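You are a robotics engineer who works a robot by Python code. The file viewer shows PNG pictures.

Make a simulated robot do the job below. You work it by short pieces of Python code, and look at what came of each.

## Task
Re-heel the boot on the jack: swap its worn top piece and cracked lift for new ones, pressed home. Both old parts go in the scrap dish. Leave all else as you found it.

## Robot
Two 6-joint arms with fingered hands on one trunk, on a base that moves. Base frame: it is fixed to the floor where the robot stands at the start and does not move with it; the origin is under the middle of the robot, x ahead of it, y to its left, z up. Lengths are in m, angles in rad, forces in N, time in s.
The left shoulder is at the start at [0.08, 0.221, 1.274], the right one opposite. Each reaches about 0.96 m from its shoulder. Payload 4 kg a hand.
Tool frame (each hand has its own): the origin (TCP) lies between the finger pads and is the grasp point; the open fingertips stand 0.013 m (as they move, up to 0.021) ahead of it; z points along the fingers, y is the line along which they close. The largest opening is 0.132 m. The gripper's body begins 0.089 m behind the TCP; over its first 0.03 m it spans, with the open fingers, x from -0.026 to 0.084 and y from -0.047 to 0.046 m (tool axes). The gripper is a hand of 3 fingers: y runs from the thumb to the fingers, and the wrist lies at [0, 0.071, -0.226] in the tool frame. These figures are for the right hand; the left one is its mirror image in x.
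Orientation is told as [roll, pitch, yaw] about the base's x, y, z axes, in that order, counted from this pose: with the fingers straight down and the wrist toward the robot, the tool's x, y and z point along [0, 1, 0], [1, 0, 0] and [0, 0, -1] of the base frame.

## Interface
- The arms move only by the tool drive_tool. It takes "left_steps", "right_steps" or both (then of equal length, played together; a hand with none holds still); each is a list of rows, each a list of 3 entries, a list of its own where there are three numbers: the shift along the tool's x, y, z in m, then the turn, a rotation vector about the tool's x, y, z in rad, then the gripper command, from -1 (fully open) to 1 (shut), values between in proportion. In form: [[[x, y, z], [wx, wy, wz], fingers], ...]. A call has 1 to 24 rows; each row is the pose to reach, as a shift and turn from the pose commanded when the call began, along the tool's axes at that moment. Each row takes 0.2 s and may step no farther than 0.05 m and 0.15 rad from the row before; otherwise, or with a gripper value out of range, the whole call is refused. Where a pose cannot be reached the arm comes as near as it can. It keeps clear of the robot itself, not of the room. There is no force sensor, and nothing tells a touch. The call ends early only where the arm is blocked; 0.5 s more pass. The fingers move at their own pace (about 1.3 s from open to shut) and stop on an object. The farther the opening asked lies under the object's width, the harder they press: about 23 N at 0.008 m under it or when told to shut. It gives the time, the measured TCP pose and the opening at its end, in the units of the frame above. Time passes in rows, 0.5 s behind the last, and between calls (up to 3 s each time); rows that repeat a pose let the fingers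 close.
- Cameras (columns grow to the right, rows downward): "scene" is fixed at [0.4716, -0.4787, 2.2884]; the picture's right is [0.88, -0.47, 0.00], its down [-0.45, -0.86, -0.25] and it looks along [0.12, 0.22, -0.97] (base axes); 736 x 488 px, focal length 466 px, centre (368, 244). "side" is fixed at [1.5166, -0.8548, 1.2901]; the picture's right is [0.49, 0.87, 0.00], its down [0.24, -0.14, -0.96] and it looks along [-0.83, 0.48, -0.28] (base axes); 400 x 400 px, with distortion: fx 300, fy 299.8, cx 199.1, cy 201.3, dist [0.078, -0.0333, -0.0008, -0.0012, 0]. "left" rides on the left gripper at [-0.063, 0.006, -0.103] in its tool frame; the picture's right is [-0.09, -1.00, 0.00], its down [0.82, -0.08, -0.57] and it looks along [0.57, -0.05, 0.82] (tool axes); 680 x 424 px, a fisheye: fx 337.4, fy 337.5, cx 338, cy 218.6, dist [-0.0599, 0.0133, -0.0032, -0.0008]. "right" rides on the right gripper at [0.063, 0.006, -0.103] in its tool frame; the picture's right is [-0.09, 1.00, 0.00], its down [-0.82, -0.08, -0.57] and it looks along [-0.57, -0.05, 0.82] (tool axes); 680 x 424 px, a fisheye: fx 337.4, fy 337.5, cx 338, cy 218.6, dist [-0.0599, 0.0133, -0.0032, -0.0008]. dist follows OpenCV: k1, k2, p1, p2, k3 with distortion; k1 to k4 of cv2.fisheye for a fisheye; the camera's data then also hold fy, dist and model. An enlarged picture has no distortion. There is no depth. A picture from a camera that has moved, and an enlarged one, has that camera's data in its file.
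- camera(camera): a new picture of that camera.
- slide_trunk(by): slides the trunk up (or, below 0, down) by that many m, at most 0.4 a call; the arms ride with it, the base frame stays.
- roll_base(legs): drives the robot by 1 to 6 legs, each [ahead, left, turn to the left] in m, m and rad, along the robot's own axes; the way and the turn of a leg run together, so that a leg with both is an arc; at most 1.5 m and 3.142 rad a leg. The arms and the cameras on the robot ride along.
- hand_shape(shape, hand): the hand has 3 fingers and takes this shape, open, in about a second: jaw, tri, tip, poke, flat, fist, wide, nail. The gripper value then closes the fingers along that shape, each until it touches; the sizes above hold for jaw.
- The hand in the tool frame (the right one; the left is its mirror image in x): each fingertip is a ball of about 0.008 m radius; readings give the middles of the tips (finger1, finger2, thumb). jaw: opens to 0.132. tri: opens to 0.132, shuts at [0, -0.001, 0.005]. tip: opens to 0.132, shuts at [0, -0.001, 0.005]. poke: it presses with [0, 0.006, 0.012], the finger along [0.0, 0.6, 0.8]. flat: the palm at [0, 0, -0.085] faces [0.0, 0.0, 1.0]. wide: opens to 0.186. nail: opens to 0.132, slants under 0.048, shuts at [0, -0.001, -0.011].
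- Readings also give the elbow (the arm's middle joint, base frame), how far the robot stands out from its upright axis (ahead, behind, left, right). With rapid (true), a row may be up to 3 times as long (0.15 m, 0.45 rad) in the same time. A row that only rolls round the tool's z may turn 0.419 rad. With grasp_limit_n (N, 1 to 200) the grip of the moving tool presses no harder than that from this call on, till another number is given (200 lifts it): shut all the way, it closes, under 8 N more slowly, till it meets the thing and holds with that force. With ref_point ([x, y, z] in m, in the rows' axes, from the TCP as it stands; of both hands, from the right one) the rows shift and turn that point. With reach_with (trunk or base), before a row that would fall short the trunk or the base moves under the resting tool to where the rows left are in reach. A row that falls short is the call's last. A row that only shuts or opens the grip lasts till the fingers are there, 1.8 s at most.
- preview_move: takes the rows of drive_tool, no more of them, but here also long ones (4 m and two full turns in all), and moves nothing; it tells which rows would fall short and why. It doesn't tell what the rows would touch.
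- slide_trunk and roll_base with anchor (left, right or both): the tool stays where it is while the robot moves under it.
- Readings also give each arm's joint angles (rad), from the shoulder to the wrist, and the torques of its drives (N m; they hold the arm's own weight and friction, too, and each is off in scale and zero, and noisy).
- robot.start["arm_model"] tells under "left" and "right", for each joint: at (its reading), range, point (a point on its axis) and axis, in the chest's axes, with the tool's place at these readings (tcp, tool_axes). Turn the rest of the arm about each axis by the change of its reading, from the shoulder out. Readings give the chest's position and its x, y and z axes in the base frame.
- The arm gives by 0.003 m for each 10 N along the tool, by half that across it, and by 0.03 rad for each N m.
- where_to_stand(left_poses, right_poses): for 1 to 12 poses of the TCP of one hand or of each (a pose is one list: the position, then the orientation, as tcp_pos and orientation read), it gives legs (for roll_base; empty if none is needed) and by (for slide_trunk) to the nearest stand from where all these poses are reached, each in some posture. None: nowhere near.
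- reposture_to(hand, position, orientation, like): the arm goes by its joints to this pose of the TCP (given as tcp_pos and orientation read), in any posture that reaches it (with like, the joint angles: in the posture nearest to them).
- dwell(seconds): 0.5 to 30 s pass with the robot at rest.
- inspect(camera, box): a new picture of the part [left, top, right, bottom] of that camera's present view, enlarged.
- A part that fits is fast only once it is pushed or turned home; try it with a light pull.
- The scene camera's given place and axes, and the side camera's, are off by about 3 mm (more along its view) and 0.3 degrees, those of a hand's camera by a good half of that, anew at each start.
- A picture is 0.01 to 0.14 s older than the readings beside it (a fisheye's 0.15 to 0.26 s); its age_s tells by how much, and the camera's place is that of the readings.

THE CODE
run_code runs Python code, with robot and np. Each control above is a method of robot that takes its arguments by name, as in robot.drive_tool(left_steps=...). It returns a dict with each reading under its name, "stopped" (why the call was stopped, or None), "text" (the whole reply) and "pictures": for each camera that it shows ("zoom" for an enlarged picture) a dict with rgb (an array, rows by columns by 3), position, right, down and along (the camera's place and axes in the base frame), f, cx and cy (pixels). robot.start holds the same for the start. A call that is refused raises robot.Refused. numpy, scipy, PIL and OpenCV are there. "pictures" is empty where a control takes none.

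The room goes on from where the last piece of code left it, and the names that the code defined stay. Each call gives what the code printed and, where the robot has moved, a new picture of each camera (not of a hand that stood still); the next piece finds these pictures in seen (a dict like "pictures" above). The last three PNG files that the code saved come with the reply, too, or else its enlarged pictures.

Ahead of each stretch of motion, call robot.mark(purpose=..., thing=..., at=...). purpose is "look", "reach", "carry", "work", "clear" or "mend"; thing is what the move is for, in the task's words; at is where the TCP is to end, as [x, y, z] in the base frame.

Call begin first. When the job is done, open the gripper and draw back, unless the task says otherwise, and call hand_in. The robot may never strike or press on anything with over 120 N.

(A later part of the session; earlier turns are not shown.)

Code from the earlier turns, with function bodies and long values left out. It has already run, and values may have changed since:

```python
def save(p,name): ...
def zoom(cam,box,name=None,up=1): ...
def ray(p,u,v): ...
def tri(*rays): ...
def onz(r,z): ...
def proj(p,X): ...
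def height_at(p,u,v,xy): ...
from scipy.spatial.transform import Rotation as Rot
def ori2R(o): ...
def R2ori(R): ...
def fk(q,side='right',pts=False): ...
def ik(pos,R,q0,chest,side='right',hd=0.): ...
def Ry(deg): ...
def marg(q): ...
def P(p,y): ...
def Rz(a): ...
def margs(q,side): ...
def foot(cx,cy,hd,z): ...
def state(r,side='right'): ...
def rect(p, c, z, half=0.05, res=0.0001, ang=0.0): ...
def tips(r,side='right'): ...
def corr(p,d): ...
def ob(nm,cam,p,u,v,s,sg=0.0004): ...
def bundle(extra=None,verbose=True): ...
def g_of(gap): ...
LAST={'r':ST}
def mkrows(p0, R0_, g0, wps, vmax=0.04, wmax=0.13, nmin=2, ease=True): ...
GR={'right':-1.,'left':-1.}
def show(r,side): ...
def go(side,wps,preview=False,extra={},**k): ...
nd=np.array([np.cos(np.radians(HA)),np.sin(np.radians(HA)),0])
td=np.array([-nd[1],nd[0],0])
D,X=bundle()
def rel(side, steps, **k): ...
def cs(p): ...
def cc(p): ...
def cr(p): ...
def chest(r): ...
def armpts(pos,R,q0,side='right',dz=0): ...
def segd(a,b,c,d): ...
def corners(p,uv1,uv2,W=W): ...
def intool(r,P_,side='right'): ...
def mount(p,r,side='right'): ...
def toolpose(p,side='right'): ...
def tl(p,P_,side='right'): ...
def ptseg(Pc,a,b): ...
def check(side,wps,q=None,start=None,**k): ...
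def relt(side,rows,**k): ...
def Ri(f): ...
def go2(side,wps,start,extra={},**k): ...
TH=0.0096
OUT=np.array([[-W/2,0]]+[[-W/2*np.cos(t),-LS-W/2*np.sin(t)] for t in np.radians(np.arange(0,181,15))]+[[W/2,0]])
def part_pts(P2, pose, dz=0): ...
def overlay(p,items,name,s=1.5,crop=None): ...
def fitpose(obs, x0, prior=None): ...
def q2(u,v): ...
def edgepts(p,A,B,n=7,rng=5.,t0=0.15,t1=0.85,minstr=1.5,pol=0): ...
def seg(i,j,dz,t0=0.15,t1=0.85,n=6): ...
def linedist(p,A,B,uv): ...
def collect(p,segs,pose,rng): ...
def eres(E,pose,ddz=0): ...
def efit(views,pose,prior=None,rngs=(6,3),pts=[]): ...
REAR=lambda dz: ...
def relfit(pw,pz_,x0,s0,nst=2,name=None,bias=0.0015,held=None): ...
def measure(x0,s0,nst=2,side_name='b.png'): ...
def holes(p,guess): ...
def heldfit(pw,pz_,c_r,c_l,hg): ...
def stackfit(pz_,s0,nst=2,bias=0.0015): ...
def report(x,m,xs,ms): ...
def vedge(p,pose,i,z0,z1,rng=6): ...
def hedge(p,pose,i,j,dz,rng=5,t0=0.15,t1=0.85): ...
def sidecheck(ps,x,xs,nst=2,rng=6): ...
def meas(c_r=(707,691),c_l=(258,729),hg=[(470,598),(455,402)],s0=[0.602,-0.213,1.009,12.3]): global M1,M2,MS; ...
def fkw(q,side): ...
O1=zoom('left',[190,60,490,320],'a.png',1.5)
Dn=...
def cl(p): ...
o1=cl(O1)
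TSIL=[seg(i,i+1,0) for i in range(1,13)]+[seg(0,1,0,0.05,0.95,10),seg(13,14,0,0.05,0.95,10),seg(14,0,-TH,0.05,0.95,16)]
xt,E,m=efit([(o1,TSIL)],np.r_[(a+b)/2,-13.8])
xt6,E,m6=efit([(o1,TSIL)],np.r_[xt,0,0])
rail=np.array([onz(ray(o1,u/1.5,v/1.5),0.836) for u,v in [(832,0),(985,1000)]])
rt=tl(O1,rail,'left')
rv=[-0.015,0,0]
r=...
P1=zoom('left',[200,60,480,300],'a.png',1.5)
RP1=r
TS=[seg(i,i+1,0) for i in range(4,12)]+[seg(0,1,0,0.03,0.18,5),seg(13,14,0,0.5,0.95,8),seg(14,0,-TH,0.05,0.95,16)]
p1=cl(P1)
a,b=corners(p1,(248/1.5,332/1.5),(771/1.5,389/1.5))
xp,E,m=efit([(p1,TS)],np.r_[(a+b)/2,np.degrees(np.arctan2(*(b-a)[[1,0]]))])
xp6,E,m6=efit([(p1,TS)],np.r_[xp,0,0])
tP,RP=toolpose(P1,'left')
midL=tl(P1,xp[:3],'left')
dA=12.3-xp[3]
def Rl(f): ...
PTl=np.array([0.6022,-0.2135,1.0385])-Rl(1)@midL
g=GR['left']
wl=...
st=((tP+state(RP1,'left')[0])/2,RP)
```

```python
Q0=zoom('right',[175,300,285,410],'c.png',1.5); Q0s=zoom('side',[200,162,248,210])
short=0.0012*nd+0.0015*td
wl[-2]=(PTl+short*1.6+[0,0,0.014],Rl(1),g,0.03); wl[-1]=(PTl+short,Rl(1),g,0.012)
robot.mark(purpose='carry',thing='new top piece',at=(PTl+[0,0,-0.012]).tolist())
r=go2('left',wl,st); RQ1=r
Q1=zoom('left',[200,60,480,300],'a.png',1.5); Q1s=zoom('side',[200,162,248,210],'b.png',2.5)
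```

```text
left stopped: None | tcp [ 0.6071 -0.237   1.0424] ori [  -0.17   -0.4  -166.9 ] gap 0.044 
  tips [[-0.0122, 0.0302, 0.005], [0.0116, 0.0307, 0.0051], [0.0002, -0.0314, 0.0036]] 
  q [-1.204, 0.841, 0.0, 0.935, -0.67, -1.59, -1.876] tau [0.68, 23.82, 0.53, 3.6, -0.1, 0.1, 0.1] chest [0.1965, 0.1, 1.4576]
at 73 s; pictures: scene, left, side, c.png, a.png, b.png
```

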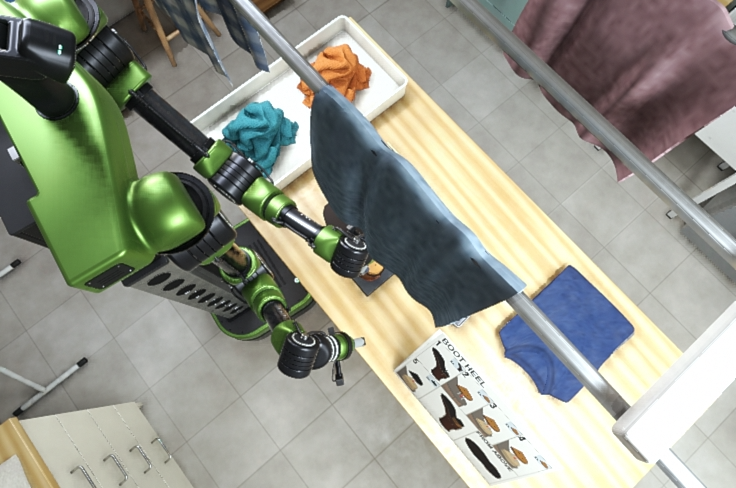

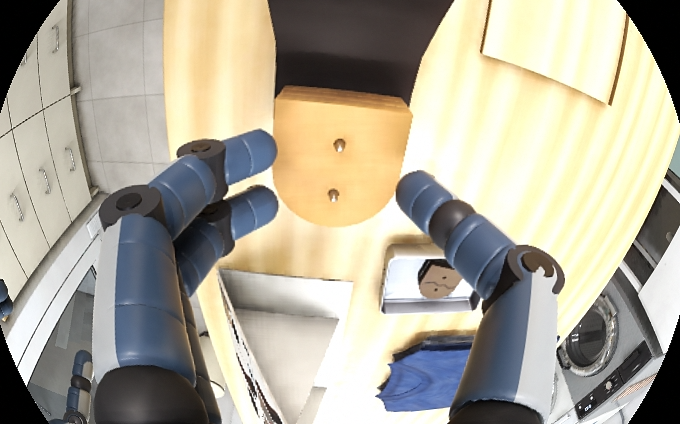

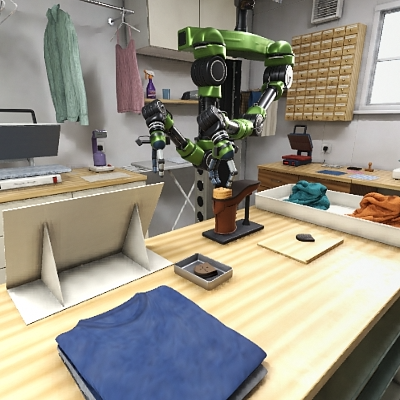

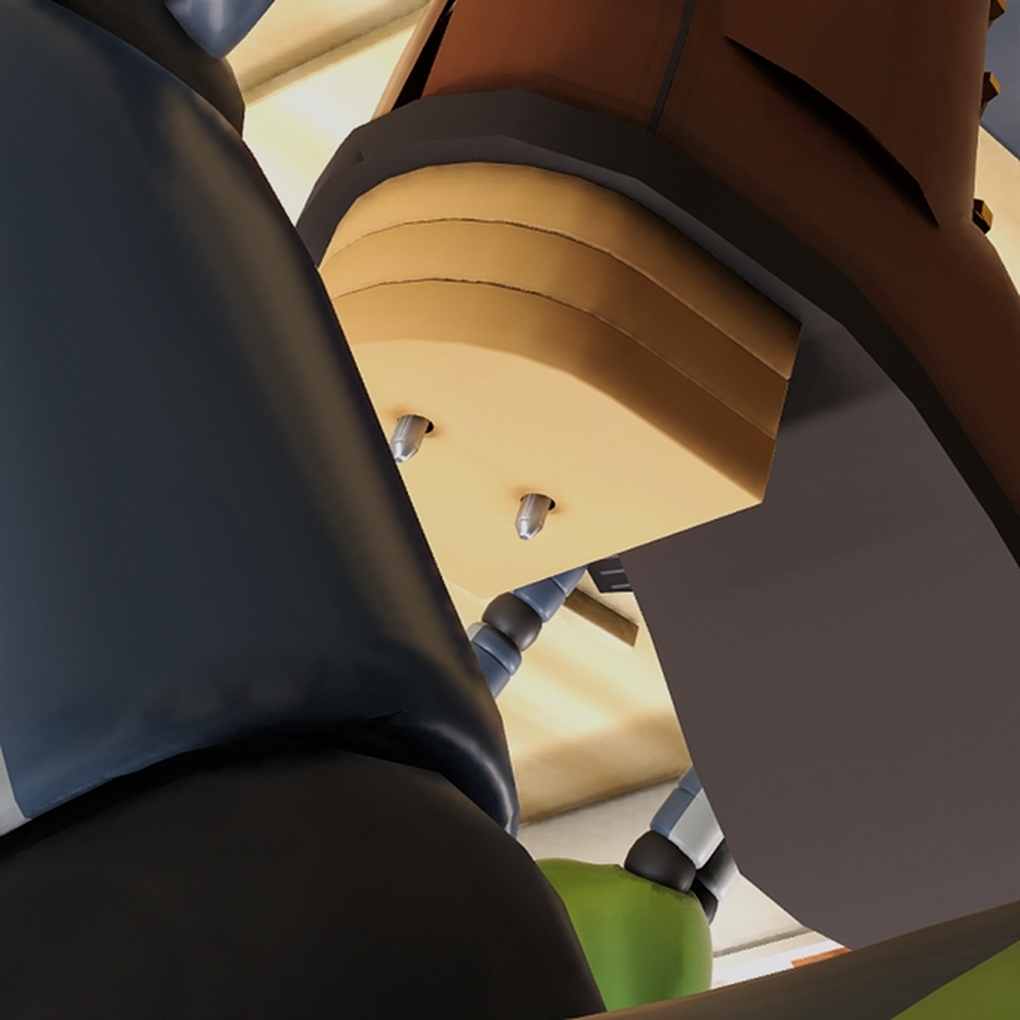

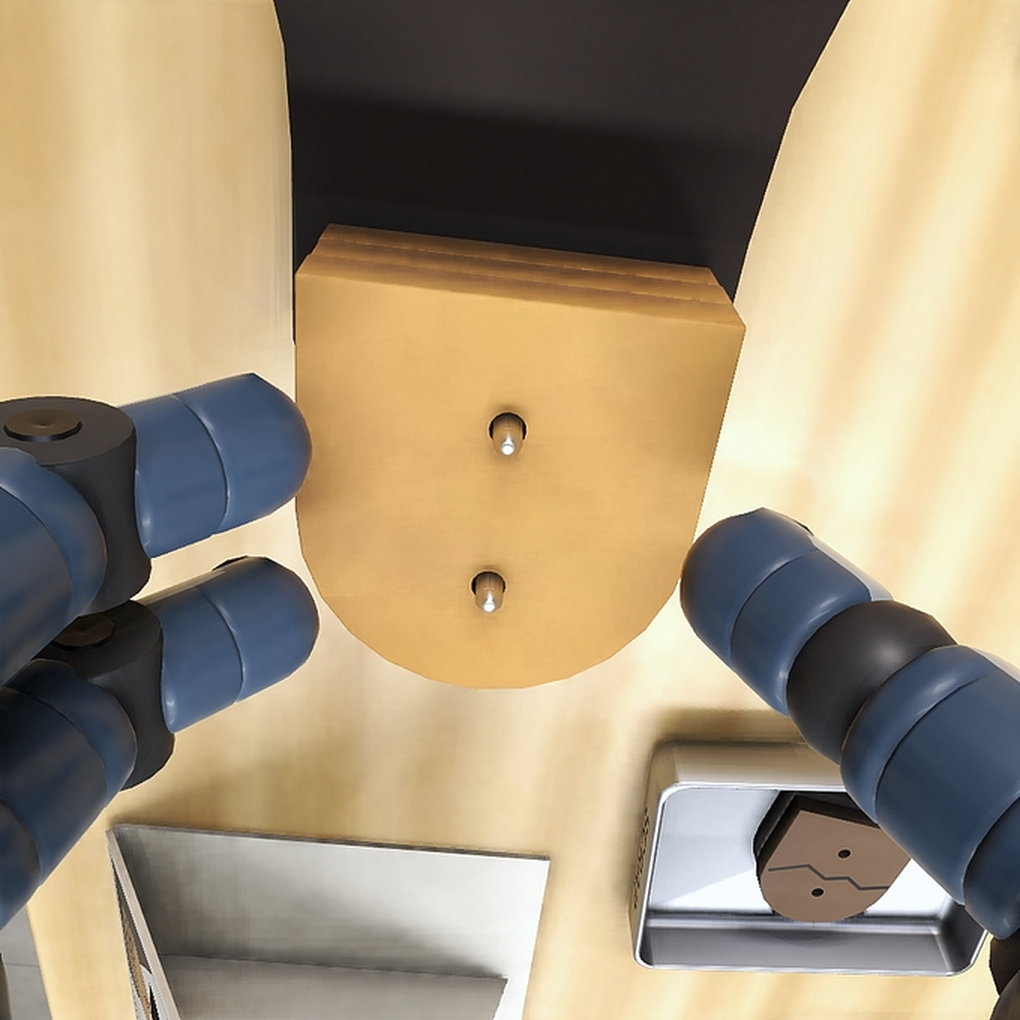

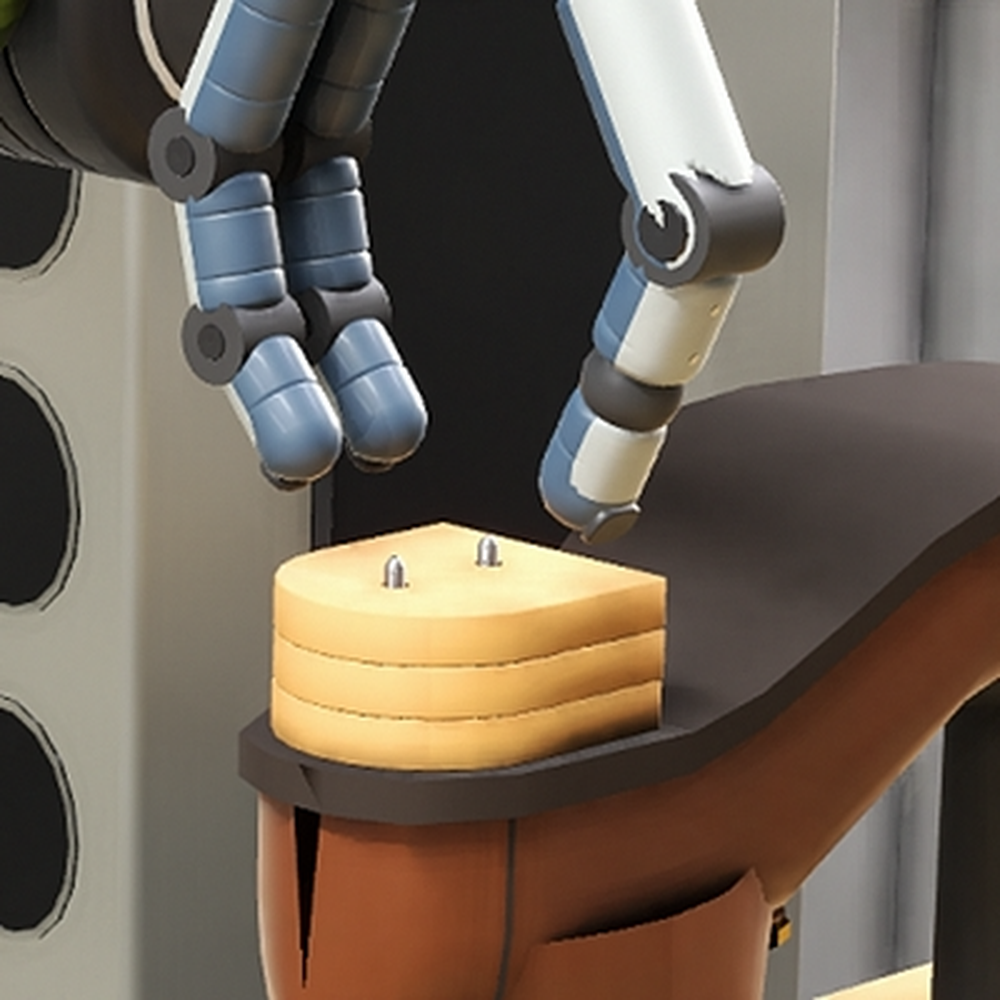

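```python
U1=zoom('side',[284,218,328,262],'a.png',2.5)
U2=zoom('left',[470,0,640,120],'b.png',1.5)
U3=zoom('side',[150,170,350,300],'c.png',2.5)
```

```text
at 73 s; pictures: a.png, b.png, c.png
```

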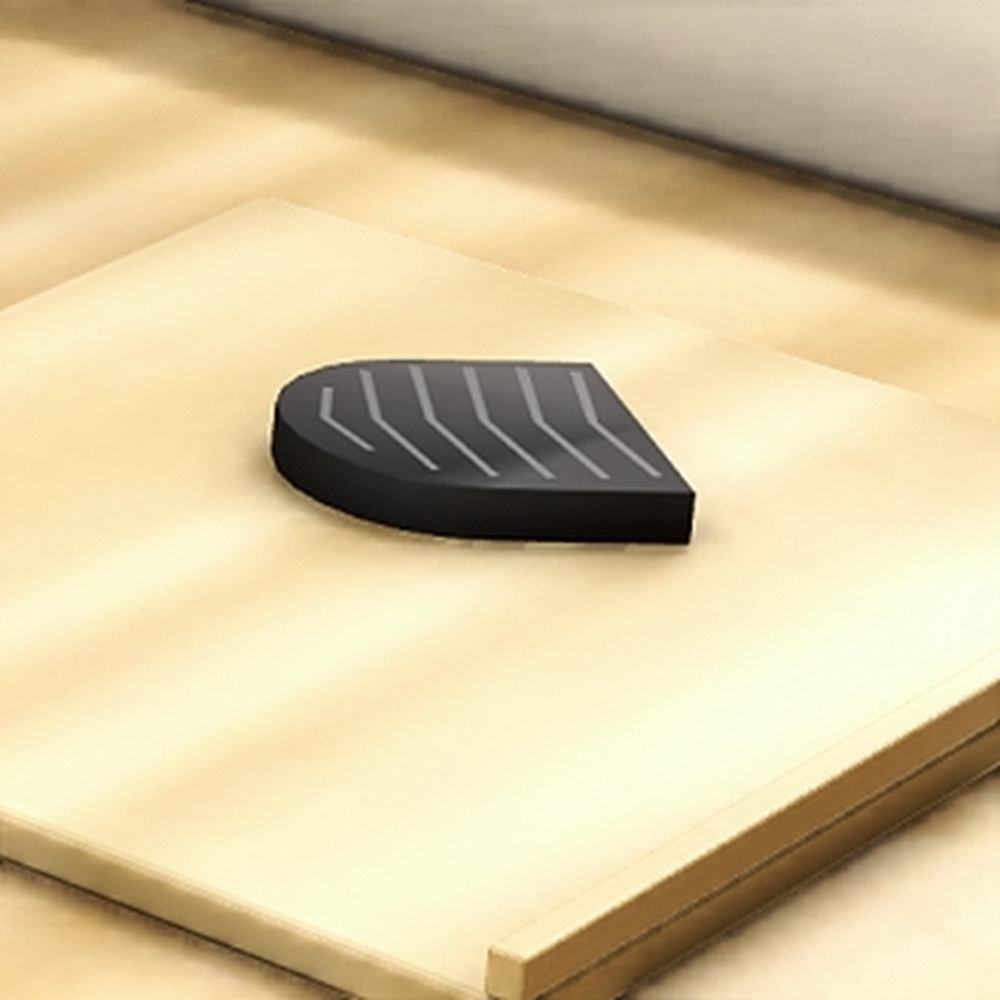

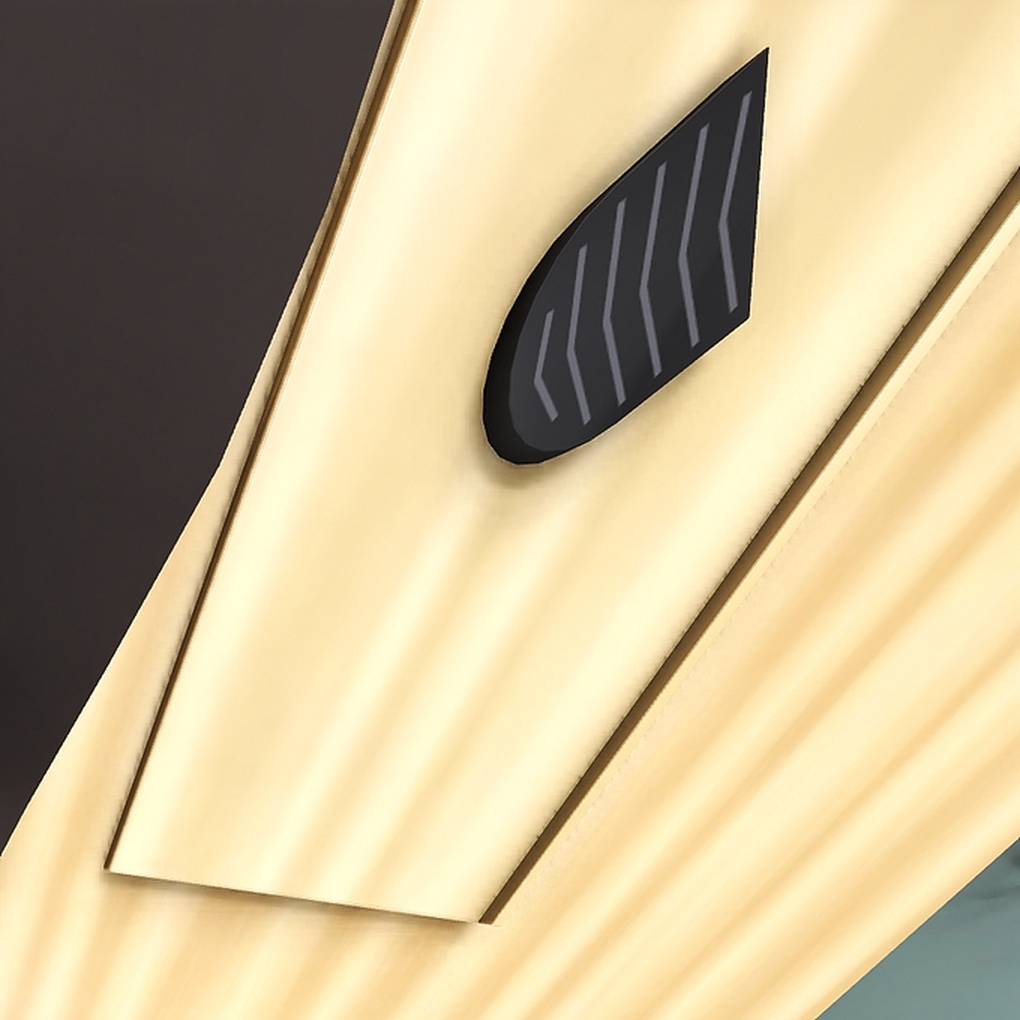

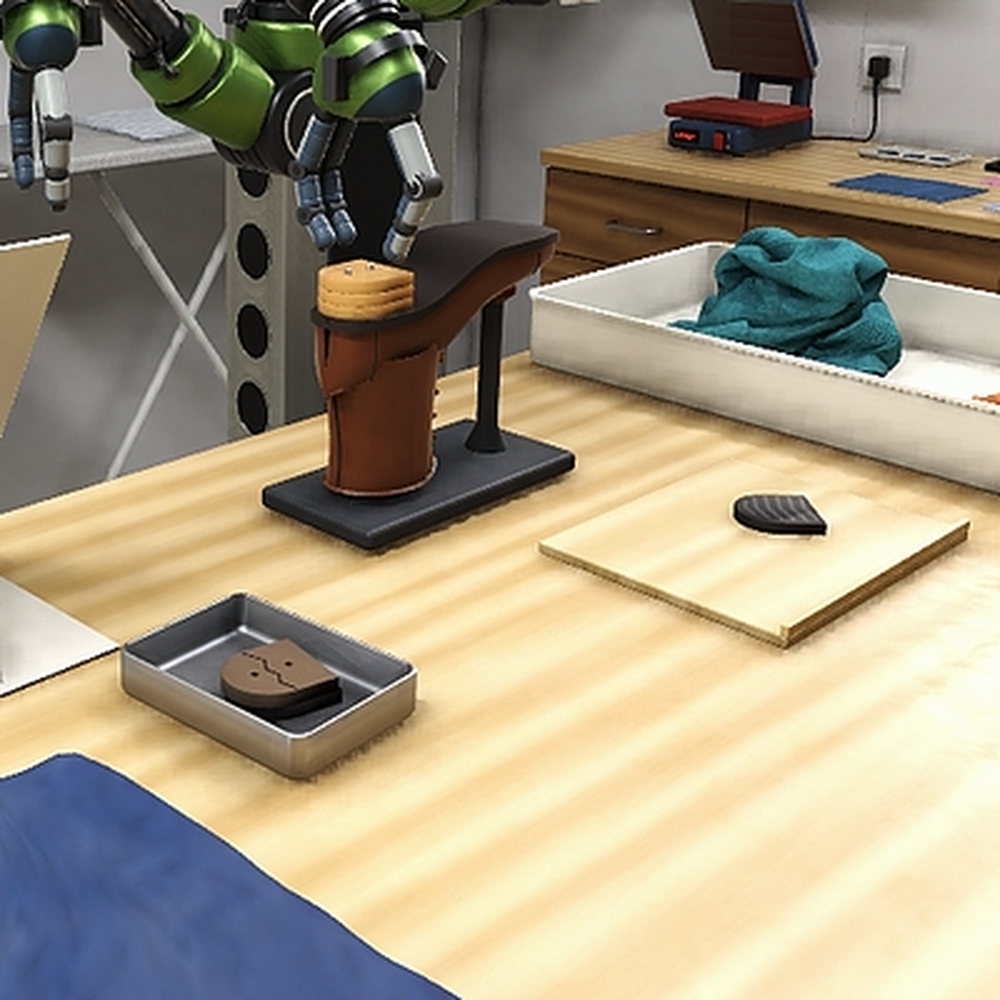

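```python
u1,u2=cs(U1),cl(U2)
ta=tri(ray(u1,590/2.5,364/2.5),ray(u2,768/1.5,47/1.5)); tb=tri(ray(u1,694/2.5,492/2.5),ray(u2,749/1.5,317/1.5)); print(ta,tb,np.linalg.norm(ta[0]-tb[0]))
TM=(ta[0]+tb[0])/2; TM[2]=0.8378; TA=np.degrees(np.arctan2(*(tb[0]-ta[0])[[1,0]])); print(TM,TA)
tdT=np.array([-np.sin(np.radians(TA)),np.cos(np.radians(TA)),0]); TG=TM-0.026*tdT
# the stack as the left camera sees it now
q1=cl(Q1); a,b=corners(q1,(297/1.5,274/1.5),(745/1.5,327/1.5))
SS=[seg(i,i+1,0) for i in range(3,11)]+[seg(0,1,0,0.03,0.3,5),seg(13,14,0,0.2,0.95,10)]
xq,E,m=efit([(q1,SS+[seg(14,0,-3*TH+0.0008,0.05,0.95,12)])],np.r_[(a+b)/2,12.3]); print('stack by left',xq,m*1e3,tl(Q1,xq[:3],'left'))
gl=g_of(0.072); RTp=Ry(TA+180)@Rot.from_rotvec([-0.034,0,0]).as_matrix()
pL,RLn=state(LAST['r'],'left')
wl=[(pL+[0.02,0.012,0.018],RLn,g_of(0.05),0.025),([0.73,-0.11,1.045],Ry(178),gl),([0.775,-0.015,0.96],Ry(TA+184),gl),(TG+[0,0,0.055],RTp,gl,0.035),(TG+[0,0,0.024],RTp,gl,0.02)]
check('left',wl); _=go('left',wl,preview=True)
```

```text
(array([0.7781, 0.0622, 0.8383]), [0.0011213229960558356, 0.0011213229960558226]) (array([0.8249, 0.0329, 0.8385]), [0.0010482146876924126, 0.0010482146876924863]) 0.055149428053908794
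[0.8015 0.0475 0.8378] -32.07799890125812
stack by left [ 0.6032 -0.2129  1.0155 12.1576] 0.03400087503196329 [-0.025  -0.0017  0.026 ]
[ 0.615 -0.233  1.052] [-1.19  0.84  0.    0.96 -0.66 -1.6  -1.91] 0.0 boot 0.209 elbow [0.39 0.05 1.24]
[ 0.631 -0.222  1.06 ] [-1.16  0.84  0.    0.99 -0.66 -1.6  -1.95] 0.0 boot 0.207 elbow [0.4  0.06 1.24]
[ 0.654 -0.202  1.059] [-1.11  0.81  0.    1.05 -0.64 -1.58 -2.02] 0.0 boot 0.197 elbow [0.41 0.07 1.23]
[ 0.68  -0.174  1.056] [-1.05  0.76  0.    1.12 -0.6  -1.53 -2.13] 0.0 boot 0.186 elbow [0.42 0.09 1.21]
[ 0.706 -0.144  1.052] [-0.98  0.71  0.    1.2  -0.55 -1.48 -2.26] 0.0 boot 0.18 elbow [0.43 0.11 1.2 ]
[ 0.727 -0.115  1.046] [-0.92  0.67  0.    1.26 -0.49 -1.42 -2.39] 0.0 boot 0.179 elbow [0.43 0.13 1.19]
[ 0.742 -0.089  1.036] [-0.86  0.62  0.    1.3  -0.41 -1.36 -2.52] 0.0 boot 0.178 elbow [0.43 0.15 1.18]
[ 0.755 -0.064  1.015] [-0.8   0.57  0.    1.33 -0.3  -1.27 -2.69] 0.0 boot 0.173 elbow [0.43 0.17 1.16]
[ 0.765 -0.04   0.99 ] [-0.74  0.53  0.    1.33 -0.18 -1.18 -2.87] 0.0 boot 0.166 elbow [0.43 0.19 1.15]
[ 0.774 -0.018  0.964] [-0.69  0.5   0.    1.31 -0.09 -1.11 -3.  ] 0.0031 boot 0.159 elbow [0.43 0.21 1.15]
[0.781 0.002 0.938] [-0.68  0.48  0.    1.26 -0.1  -1.05 -3.  ] 0.0216 boot 0.147 elbow [0.43 0.21 1.14]
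[0.786 0.02  0.91 ] [-0.66  0.48  0.    1.18 -0.12 -0.98 -3.  ] 0.0354 boot 0.135 elbow [0.43 0.22 1.14]
[0.788 0.026 0.888] [-0.65  0.48  0.    1.1  -0.12 -0.92 -3.  ] 0.0379 boot 0.125 elbow [0.43 0.21 1.14]
[0.788 0.026 0.869] [-0.65  0.49  0.    1.03 -0.13 -0.86 -3.  ] 0.0362 boot 0.117 elbow [0.43 0.21 1.15]
[0.788 0.026 0.862] [-0.65  0.5   0.    1.   -0.13 -0.84 -3.  ] 0.0355 boot 0.114 elbow [0.43 0.21 1.15]
15 left hand would fall short: row 11, 12, 13, 14, 15 (row 11: joint 6 at its end (1 is at the shoulder); short by 0.03 m and 0.052 rad; no clear posture reaches the last pose from here; it does with the base 0.071 m ahead and 0.071 to the left; it does with the tool turned by [-0.262, -0.052, 0.0] rad about the base axes; with reach_with the robot looks for a place from which the rows are in reach)
left fingertips at the last pose, as now bent (base frame): [[0.767, 0.053, 0.856], [0.754, 0.033, 0.856], [0.812, 0.01, 0.855]]
at 73 s; pictures: scene, side
```

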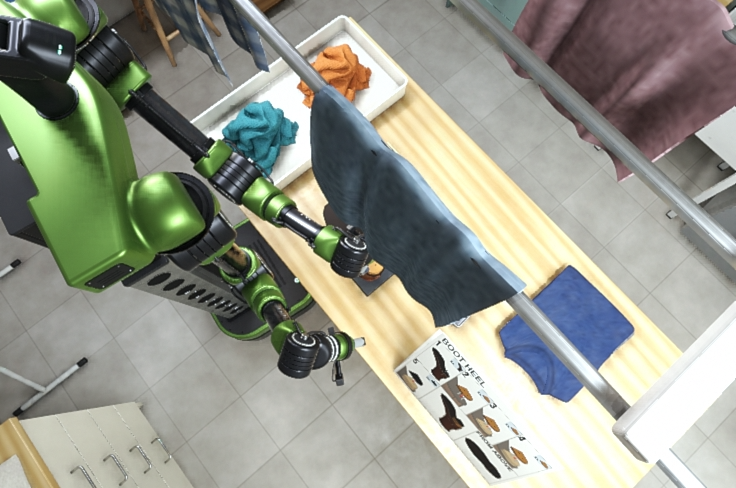

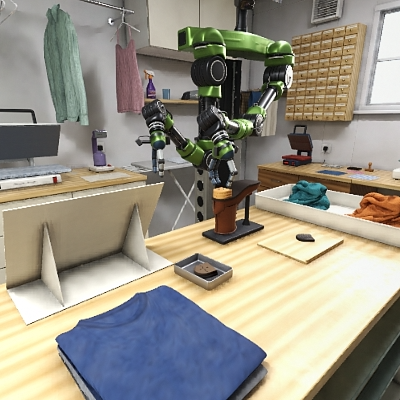

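```python
gl=g_of(0.080); Rtilt=Rot.from_rotvec([-0.034,0,0]).as_matrix(); RTp=Ry(162)@Rtilt
TG1=TM-0.028*tdT
wl=[(pL+[0.02,0.012,0.018],RLn,g_of(0.05),0.025),([0.73,-0.11,1.045],Ry(181),gl),([0.775,-0.015,0.96],Ry(168),gl),(TG1+[0,0,0.055],RTp,gl,0.035),(TG1+[0,0,0.022],RTp,gl,0.02)]
q=check('left',wl); _=go('left',wl,preview=True)
if abs(q[6])<2.98:
    robot.mark(purpose='mend',thing='new top piece',at=(TG1+[0,0,0.006]).tolist())
    r=go('left',wl); RV1=r
    V1=zoom('left',[200,60,480,300],'a.png',1.5); V1s=zoom('side',[280,205,340,265],'b.png',2.5)
```

```text
[ 0.615 -0.233  1.053] [-1.19  0.84  0.    0.96 -0.66 -1.6  -1.91] 0.0 boot 0.209 elbow [0.39 0.05 1.24]
[ 0.633 -0.22   1.06 ] [-1.15  0.83  0.    1.   -0.66 -1.6  -1.95] 0.0 boot 0.206 elbow [0.4  0.06 1.23]
[ 0.658 -0.197  1.059] [-1.1   0.8   0.    1.06 -0.64 -1.57 -2.03] 0.0 boot 0.195 elbow [0.41 0.08 1.22]
[ 0.687 -0.167  1.055] [-1.03  0.75  0.    1.14 -0.6  -1.52 -2.15] 0.0 boot 0.184 elbow [0.42 0.1  1.21]
[ 0.713 -0.134  1.05 ] [-0.96  0.7   0.    1.21 -0.55 -1.47 -2.27] 0.0 boot 0.18 elbow [0.43 0.12 1.2 ]
[ 0.733 -0.105  1.043] [-0.9   0.66  0.    1.26 -0.49 -1.42 -2.38] 0.0 boot 0.179 elbow [0.43 0.14 1.19]
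[ 0.749 -0.076  1.026] [-0.84  0.61  0.    1.3  -0.43 -1.36 -2.48] 0.0 boot 0.175 elbow [0.43 0.16 1.17]
[ 0.762 -0.048  1.   ] [-0.78  0.56  0.    1.3  -0.37 -1.27 -2.57] 0.0 boot 0.166 elbow [0.43 0.18 1.16]
[ 0.772 -0.023  0.97 ] [-0.73  0.52  0.    1.29 -0.31 -1.18 -2.66] 0.0 boot 0.155 elbow [0.43 0.19 1.15]
[ 0.779 -0.002  0.943] [-0.69  0.49  0.    1.25 -0.25 -1.1  -2.75] 0.0 boot 0.148 elbow [0.43 0.21 1.15]
[0.785 0.018 0.912] [-0.64  0.48  0.    1.19 -0.18 -1.02 -2.84] 0.0 boot 0.144 elbow [0.43 0.22 1.14]
[0.787 0.024 0.887] [-0.63  0.49  0.    1.11 -0.17 -0.95 -2.86] 0.0 boot 0.136 elbow [0.43 0.22 1.14]
[0.787 0.024 0.868] [-0.63  0.49  0.    1.04 -0.18 -0.89 -2.85] 0.0 boot 0.128 elbow [0.43 0.22 1.15]
[0.787 0.024 0.86 ] [-0.63  0.5   0.    1.01 -0.18 -0.86 -2.84] 0.0 boot 0.124 elbow [0.44 0.22 1.15]
14 every row is in reach
left fingertips at the last pose, as now bent (base frame): [[0.76, 0.046, 0.854], [0.753, 0.023, 0.855], [0.814, 0.015, 0.853]]
left stopped: None | tcp [0.7867 0.0236 0.8589] ori [  0.11  -2.18 161.86] gap 0.0791 
  tips [[-0.0122, 0.047, 0.0057], [0.0114, 0.047, 0.0048], [0.0008, -0.0484, 0.0039]] 
  q [-0.635, 0.497, 0.0, 1.012, -0.18, -0.867, -2.841] tau [0.55, 18.01, 0.57, 3.78, 0.14, 0.41, 0.2] chest [0.1962, 0.1017, 1.4578]
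at 76 s; pictures: scene, left, side, a.png, b.png
```

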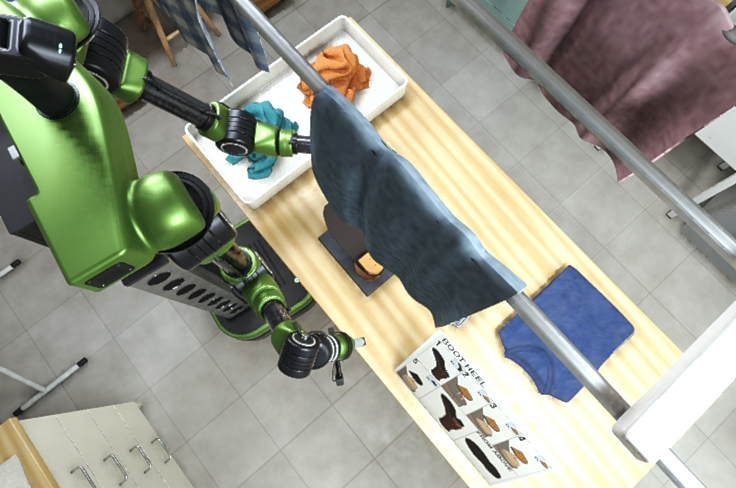

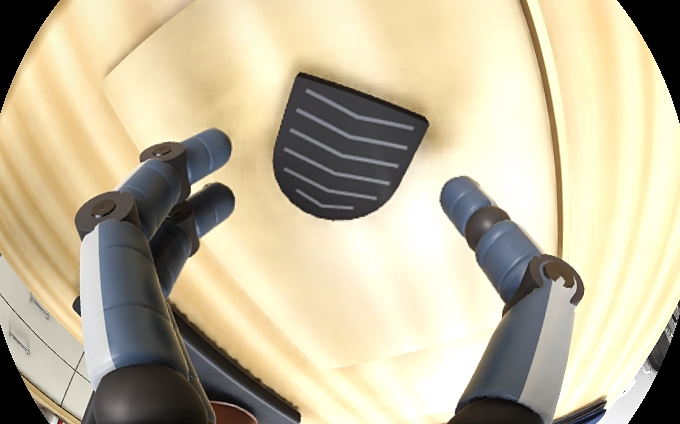

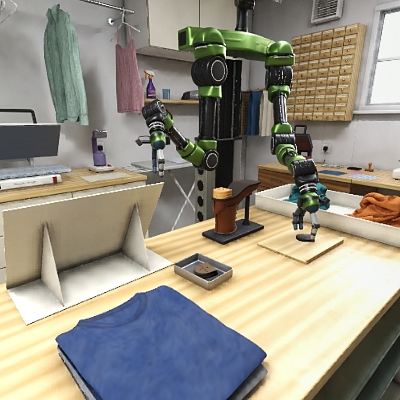

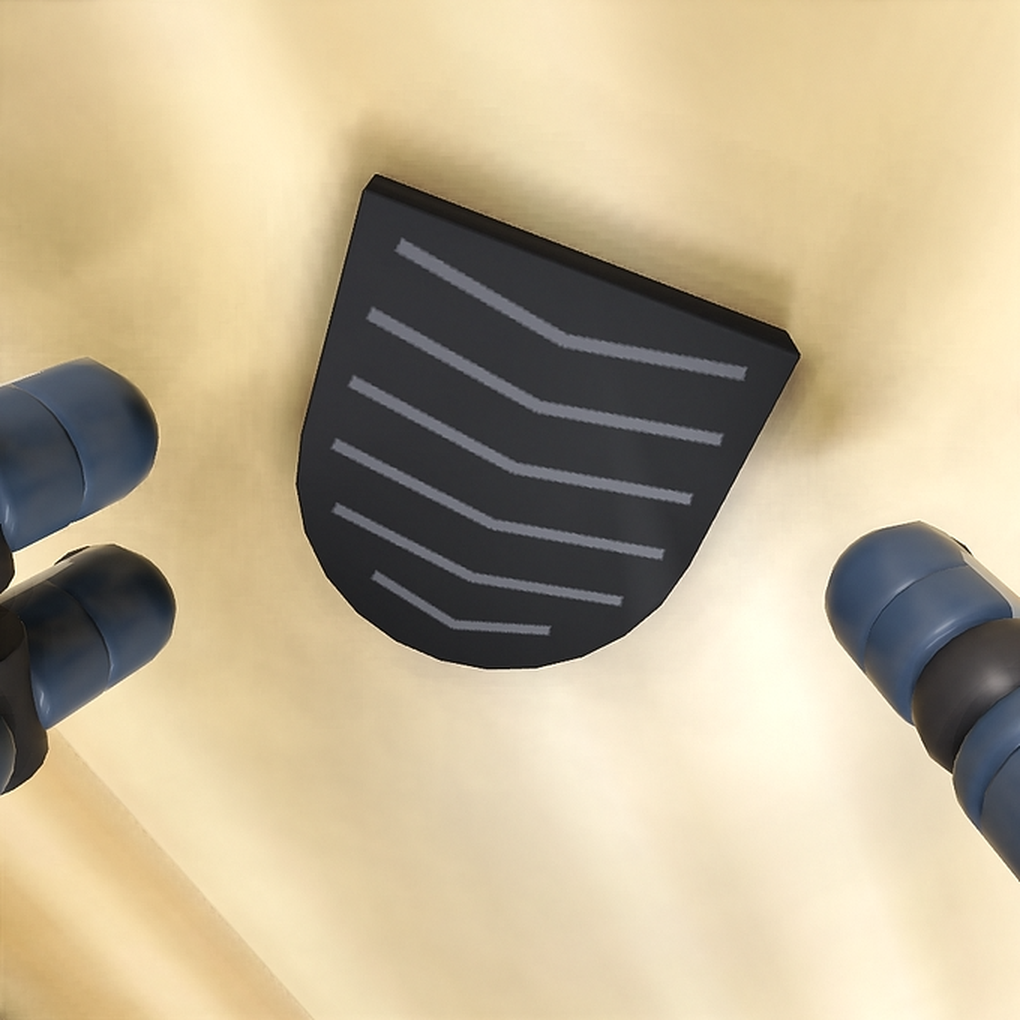

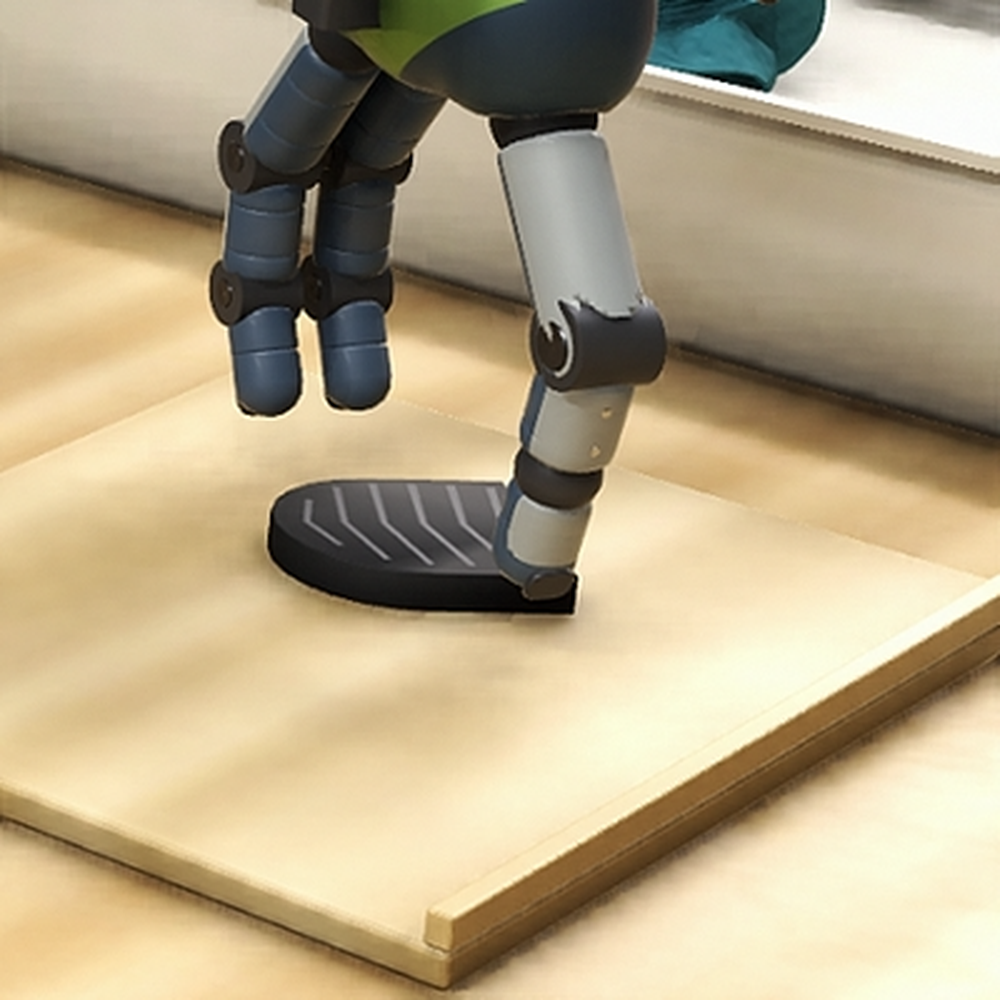

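```python
v1=cl(V1); a,b=corners(v1,(362/1.5,191/1.5),(800/1.5,355/1.5))
xv,E,m=efit([(v1,TSIL)],np.r_[(a+b)/2,np.degrees(np.arctan2(*(b-a)[[1,0]]))]); print(xv,m*1e3)
tV,RV=toolpose(V1,'left'); print(tV,np.degrees(R2ori(RV)))
for yaw in (156,154,153,152,151,150):
    Rr=Ry(yaw)@Rtilt; tdh=np.array([-np.sin(np.radians(yaw-180)),np.cos(np.radians(yaw-180)),0])
    pos=part_pts(np.array([[0.008,-0.024]]),xv)[0]+[0,0,0.004]
    q,e,_=armpts(pos,Rr,LAST['r']['left_joint angles'],'left'); q2_,e2,_=armpts(pos+[0,0,0.02],Rr,q,'left'); print(yaw,q.round(3),round(e,4),q2_[6].round(3))
q,e,_=armpts(tV,RV,LAST['r']['left_joint angles'],'left'); print('model now',q.round(3))
```

```text
[  0.8022   0.0483   0.8347 -32.0211] 0.03715792730414037
[0.7853 0.0229 0.8582] [  0.2533  -2.1475 162.0327]
156 [-0.612  0.55   0.     0.857 -0.09  -0.75  -2.994] 0.0 -3.002
154 [-0.619  0.552  0.     0.853 -0.095 -0.745 -3.002] 0.0073 -3.002
153 [-0.624  0.553  0.     0.849 -0.101 -0.742 -3.002] 0.0115 -3.002
152 [-0.629  0.554  0.     0.845 -0.107 -0.739 -3.002] 0.0158 -3.002
151 [-0.633  0.556  0.     0.841 -0.114 -0.736 -3.002] 0.02 -3.002
150 [-0.638  0.557  0.     0.836 -0.12  -0.732 -3.002] 0.0243 -3.002
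model now [-0.633  0.503  0.     0.995 -0.177 -0.859 -2.839]
at 76 s; pictures: none, as the robot has not moved
```

```python
V2=zoom('left',[200,60,480,300]); v2=cl(V2)
xv,E,m=efit([(v2,TSIL)],xv); xv6,E,m6=efit([(v2,TSIL)],np.r_[xv,0,0]); tV,RV=toolpose(V2,'left'); print(xv,m*1e3,xv6,m6*1e3,tV,V2['age_s'],V1['age_s'],np.degrees(R2ori(RV)))
print('centre in tool',tl(V2,part_pts(np.array([[0,-0.026]]),xv),'left'),tl(V2,part_pts(np.array([[0,-0.026]]),xv6),'left'))
o6=tl(O1,part_pts(np.array([[0,-0.026]]),xt6),'left'); print('first time',o6, tl(P1,part_pts(np.array([[0,-0.026]]),xp6),'left'))
TOv=tips(RV1,'left'); vs=cs(V1s)
print(proj(vs,TOv)*2.5, proj(vs,np.array([ta[0],tb[0]]))*2.5)
print(V2['position'],V1['position'],np.abs(V2['rgb'].astype(int)-V1['rgb']).mean())
```

```text
[  0.8022   0.0483   0.8347 -32.0204] 0.03720769623946003 [  0.8021   0.0483   0.835  -31.9788   0.0085  -0.0119] 0.014212105145343396 [0.7853 0.0229 0.8582] 0.231 0.231 [  0.2533  -2.1475 162.0327]
centre in tool [[-0.0043 -0.0029  0.0234]] [[-0.0042 -0.0027  0.0233]]
first time [[-0.0029  0.0004  0.0276]] [[0.0013 0.0002 0.0039]]
[[366.9835 378.3313]
 [275.9398 381.8042]
 [537.4587 545.8615]] [[505.493  479.4615]
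 [581.7022 573.4183]]
[0.8028 0.0839 0.9611] [0.8028 0.0839 0.9611] 9.3092315455594
at 76 s; pictures: 189_zoom.png
```

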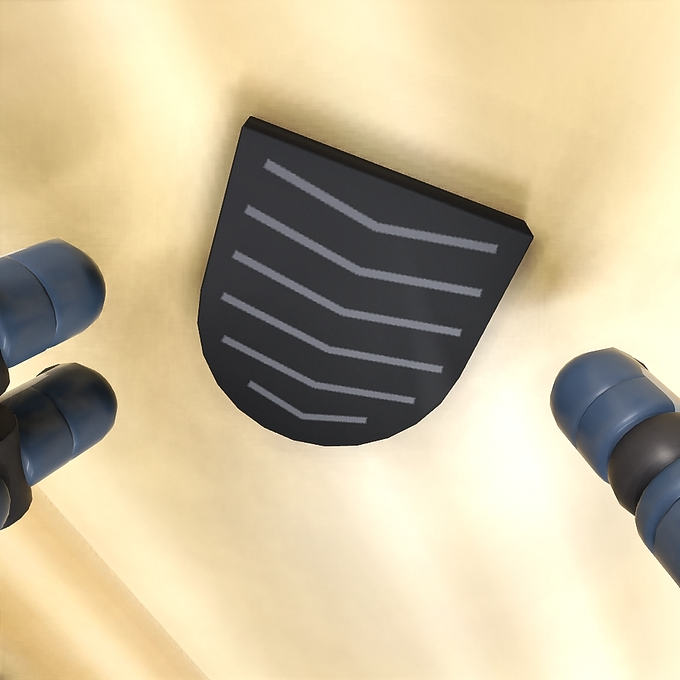

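```python
r=robot.dwell(seconds=0.5); LAST['r']=r; show(r,'left')
V2=zoom('left',[200,60,480,300]); v2=cl(V2)
xv,E,m=efit([(v2,TSIL)],xv,rngs=(12,6,3)); xv6,E,m6=efit([(v2,TSIL)],np.r_[xv,0,0]); tV,RV=toolpose(V2,'left'); print(xv,m*1e3,xv6,m6*1e3,tV,V2['age_s'],np.degrees(R2ori(RV)))
print('centre in tool',tl(V2,part_pts(np.array([[0,-0.026]]),xv),'left'),tl(V2,part_pts(np.array([[0,-0.026]]),xv6),'left'))
```

```text
left stopped: None | tcp [0.7864 0.0237 0.8586] ori [  0.11  -2.18 161.86] gap 0.0791 
  tips [[-0.0122, 0.047, 0.0057], [0.0114, 0.047, 0.0048], [0.0008, -0.0484, 0.0039]] 
  q [-0.635, 0.497, 0.0, 1.012, -0.182, -0.866, -2.841] tau [0.16, 18.25, 0.41, 4.23, 0.24, 0.31, 0.15] chest [0.1961, 0.1016, 1.4578]
[  0.8016   0.0474   0.8382 -32.0098] 0.035077933181405924 [  0.8015   0.0475   0.8385 -31.9774   0.0084  -0.0096] 0.015695769743603018 [0.785 0.023 0.858] 0.21 [  0.2475  -2.1227 162.0543]
centre in tool [[-0.0032 -0.0026  0.0197]] [[-0.0032 -0.0025  0.0196]]
at 77 s; pictures: scene, side, 191_zoom.png
```

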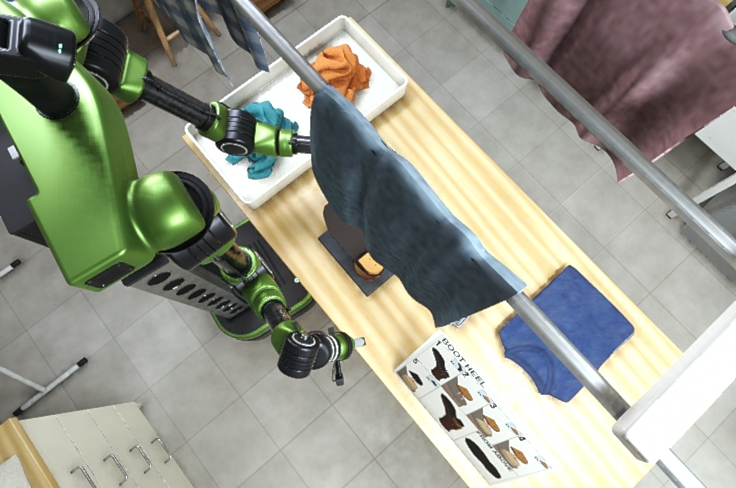

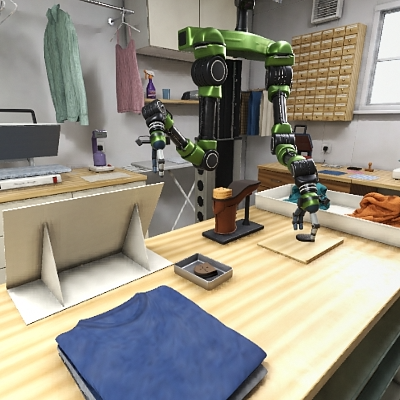

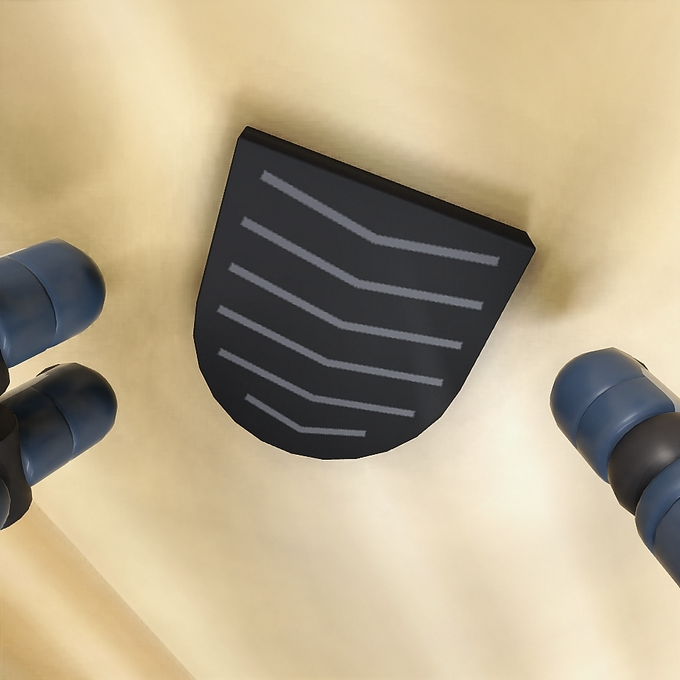

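```python
tgt=part_pts(np.array([[0.0134,-0.0188]]),xv)[0]; dxy=tgt-tV; dxy[2]=0
rv=[0,0,np.radians(157.4-162.05)]
q,e,_=armpts(tV+dxy+[0,0,-0.0178],Rz(rv[2])@RV,r['left_joint angles'],'left'); print(dxy,q,e)
robot.mark(purpose='mend',thing='new top piece',at=(tV+dxy+[0,0,-0.0175]).tolist())
go_=g_of(0.090); rv=np.array(rv)
r=rel('left',[(dxy*0.6+[0,0,-0.001],go_,rv*0.6),(dxy+[0,0,-0.004],go_,rv),(dxy+[0,0,-0.011],go_,rv),(dxy+[0,0,-0.0155],go_,rv),(dxy+[0,0,-0.0172],go_,rv),(dxy+[0,0,-0.0172],go_,rv)]+[(dxy+[0,0,-0.0172],g_of(x),rv) for x in (0.084,0.078,0.072,0.066,0.061)]+[(dxy+[0,0,-0.0172],g_of(0.061),rv)]*2)
W1=zoom('left',[200,60,480,300],'a.png',1.5); W1s=zoom('side',[286,218,330,262],'b.png',2.5)
```

```text
[0.018  0.0014 0.    ] [-0.6052  0.5751  0.      0.82   -0.1016 -0.7417 -2.9673] 7.934186920352441e-08
left stopped: None | tcp [0.8027 0.0255 0.8441] ori [  0.06  -1.55 157.56] gap 0.0618 
  tips [[-0.0115, 0.0382, 0.005], [0.0116, 0.0394, 0.0051], [0.0, -0.0403, 0.0046]] 
  q [-0.609, 0.557, 0.0, 0.866, -0.112, -0.754, -2.962] tau [0.48, 15.74, 0.48, 1.86, 0.29, 0.25, 0.16] chest [0.1958, 0.102, 1.4595]
at 82 s; pictures: scene, left, side, a.png, b.png
```

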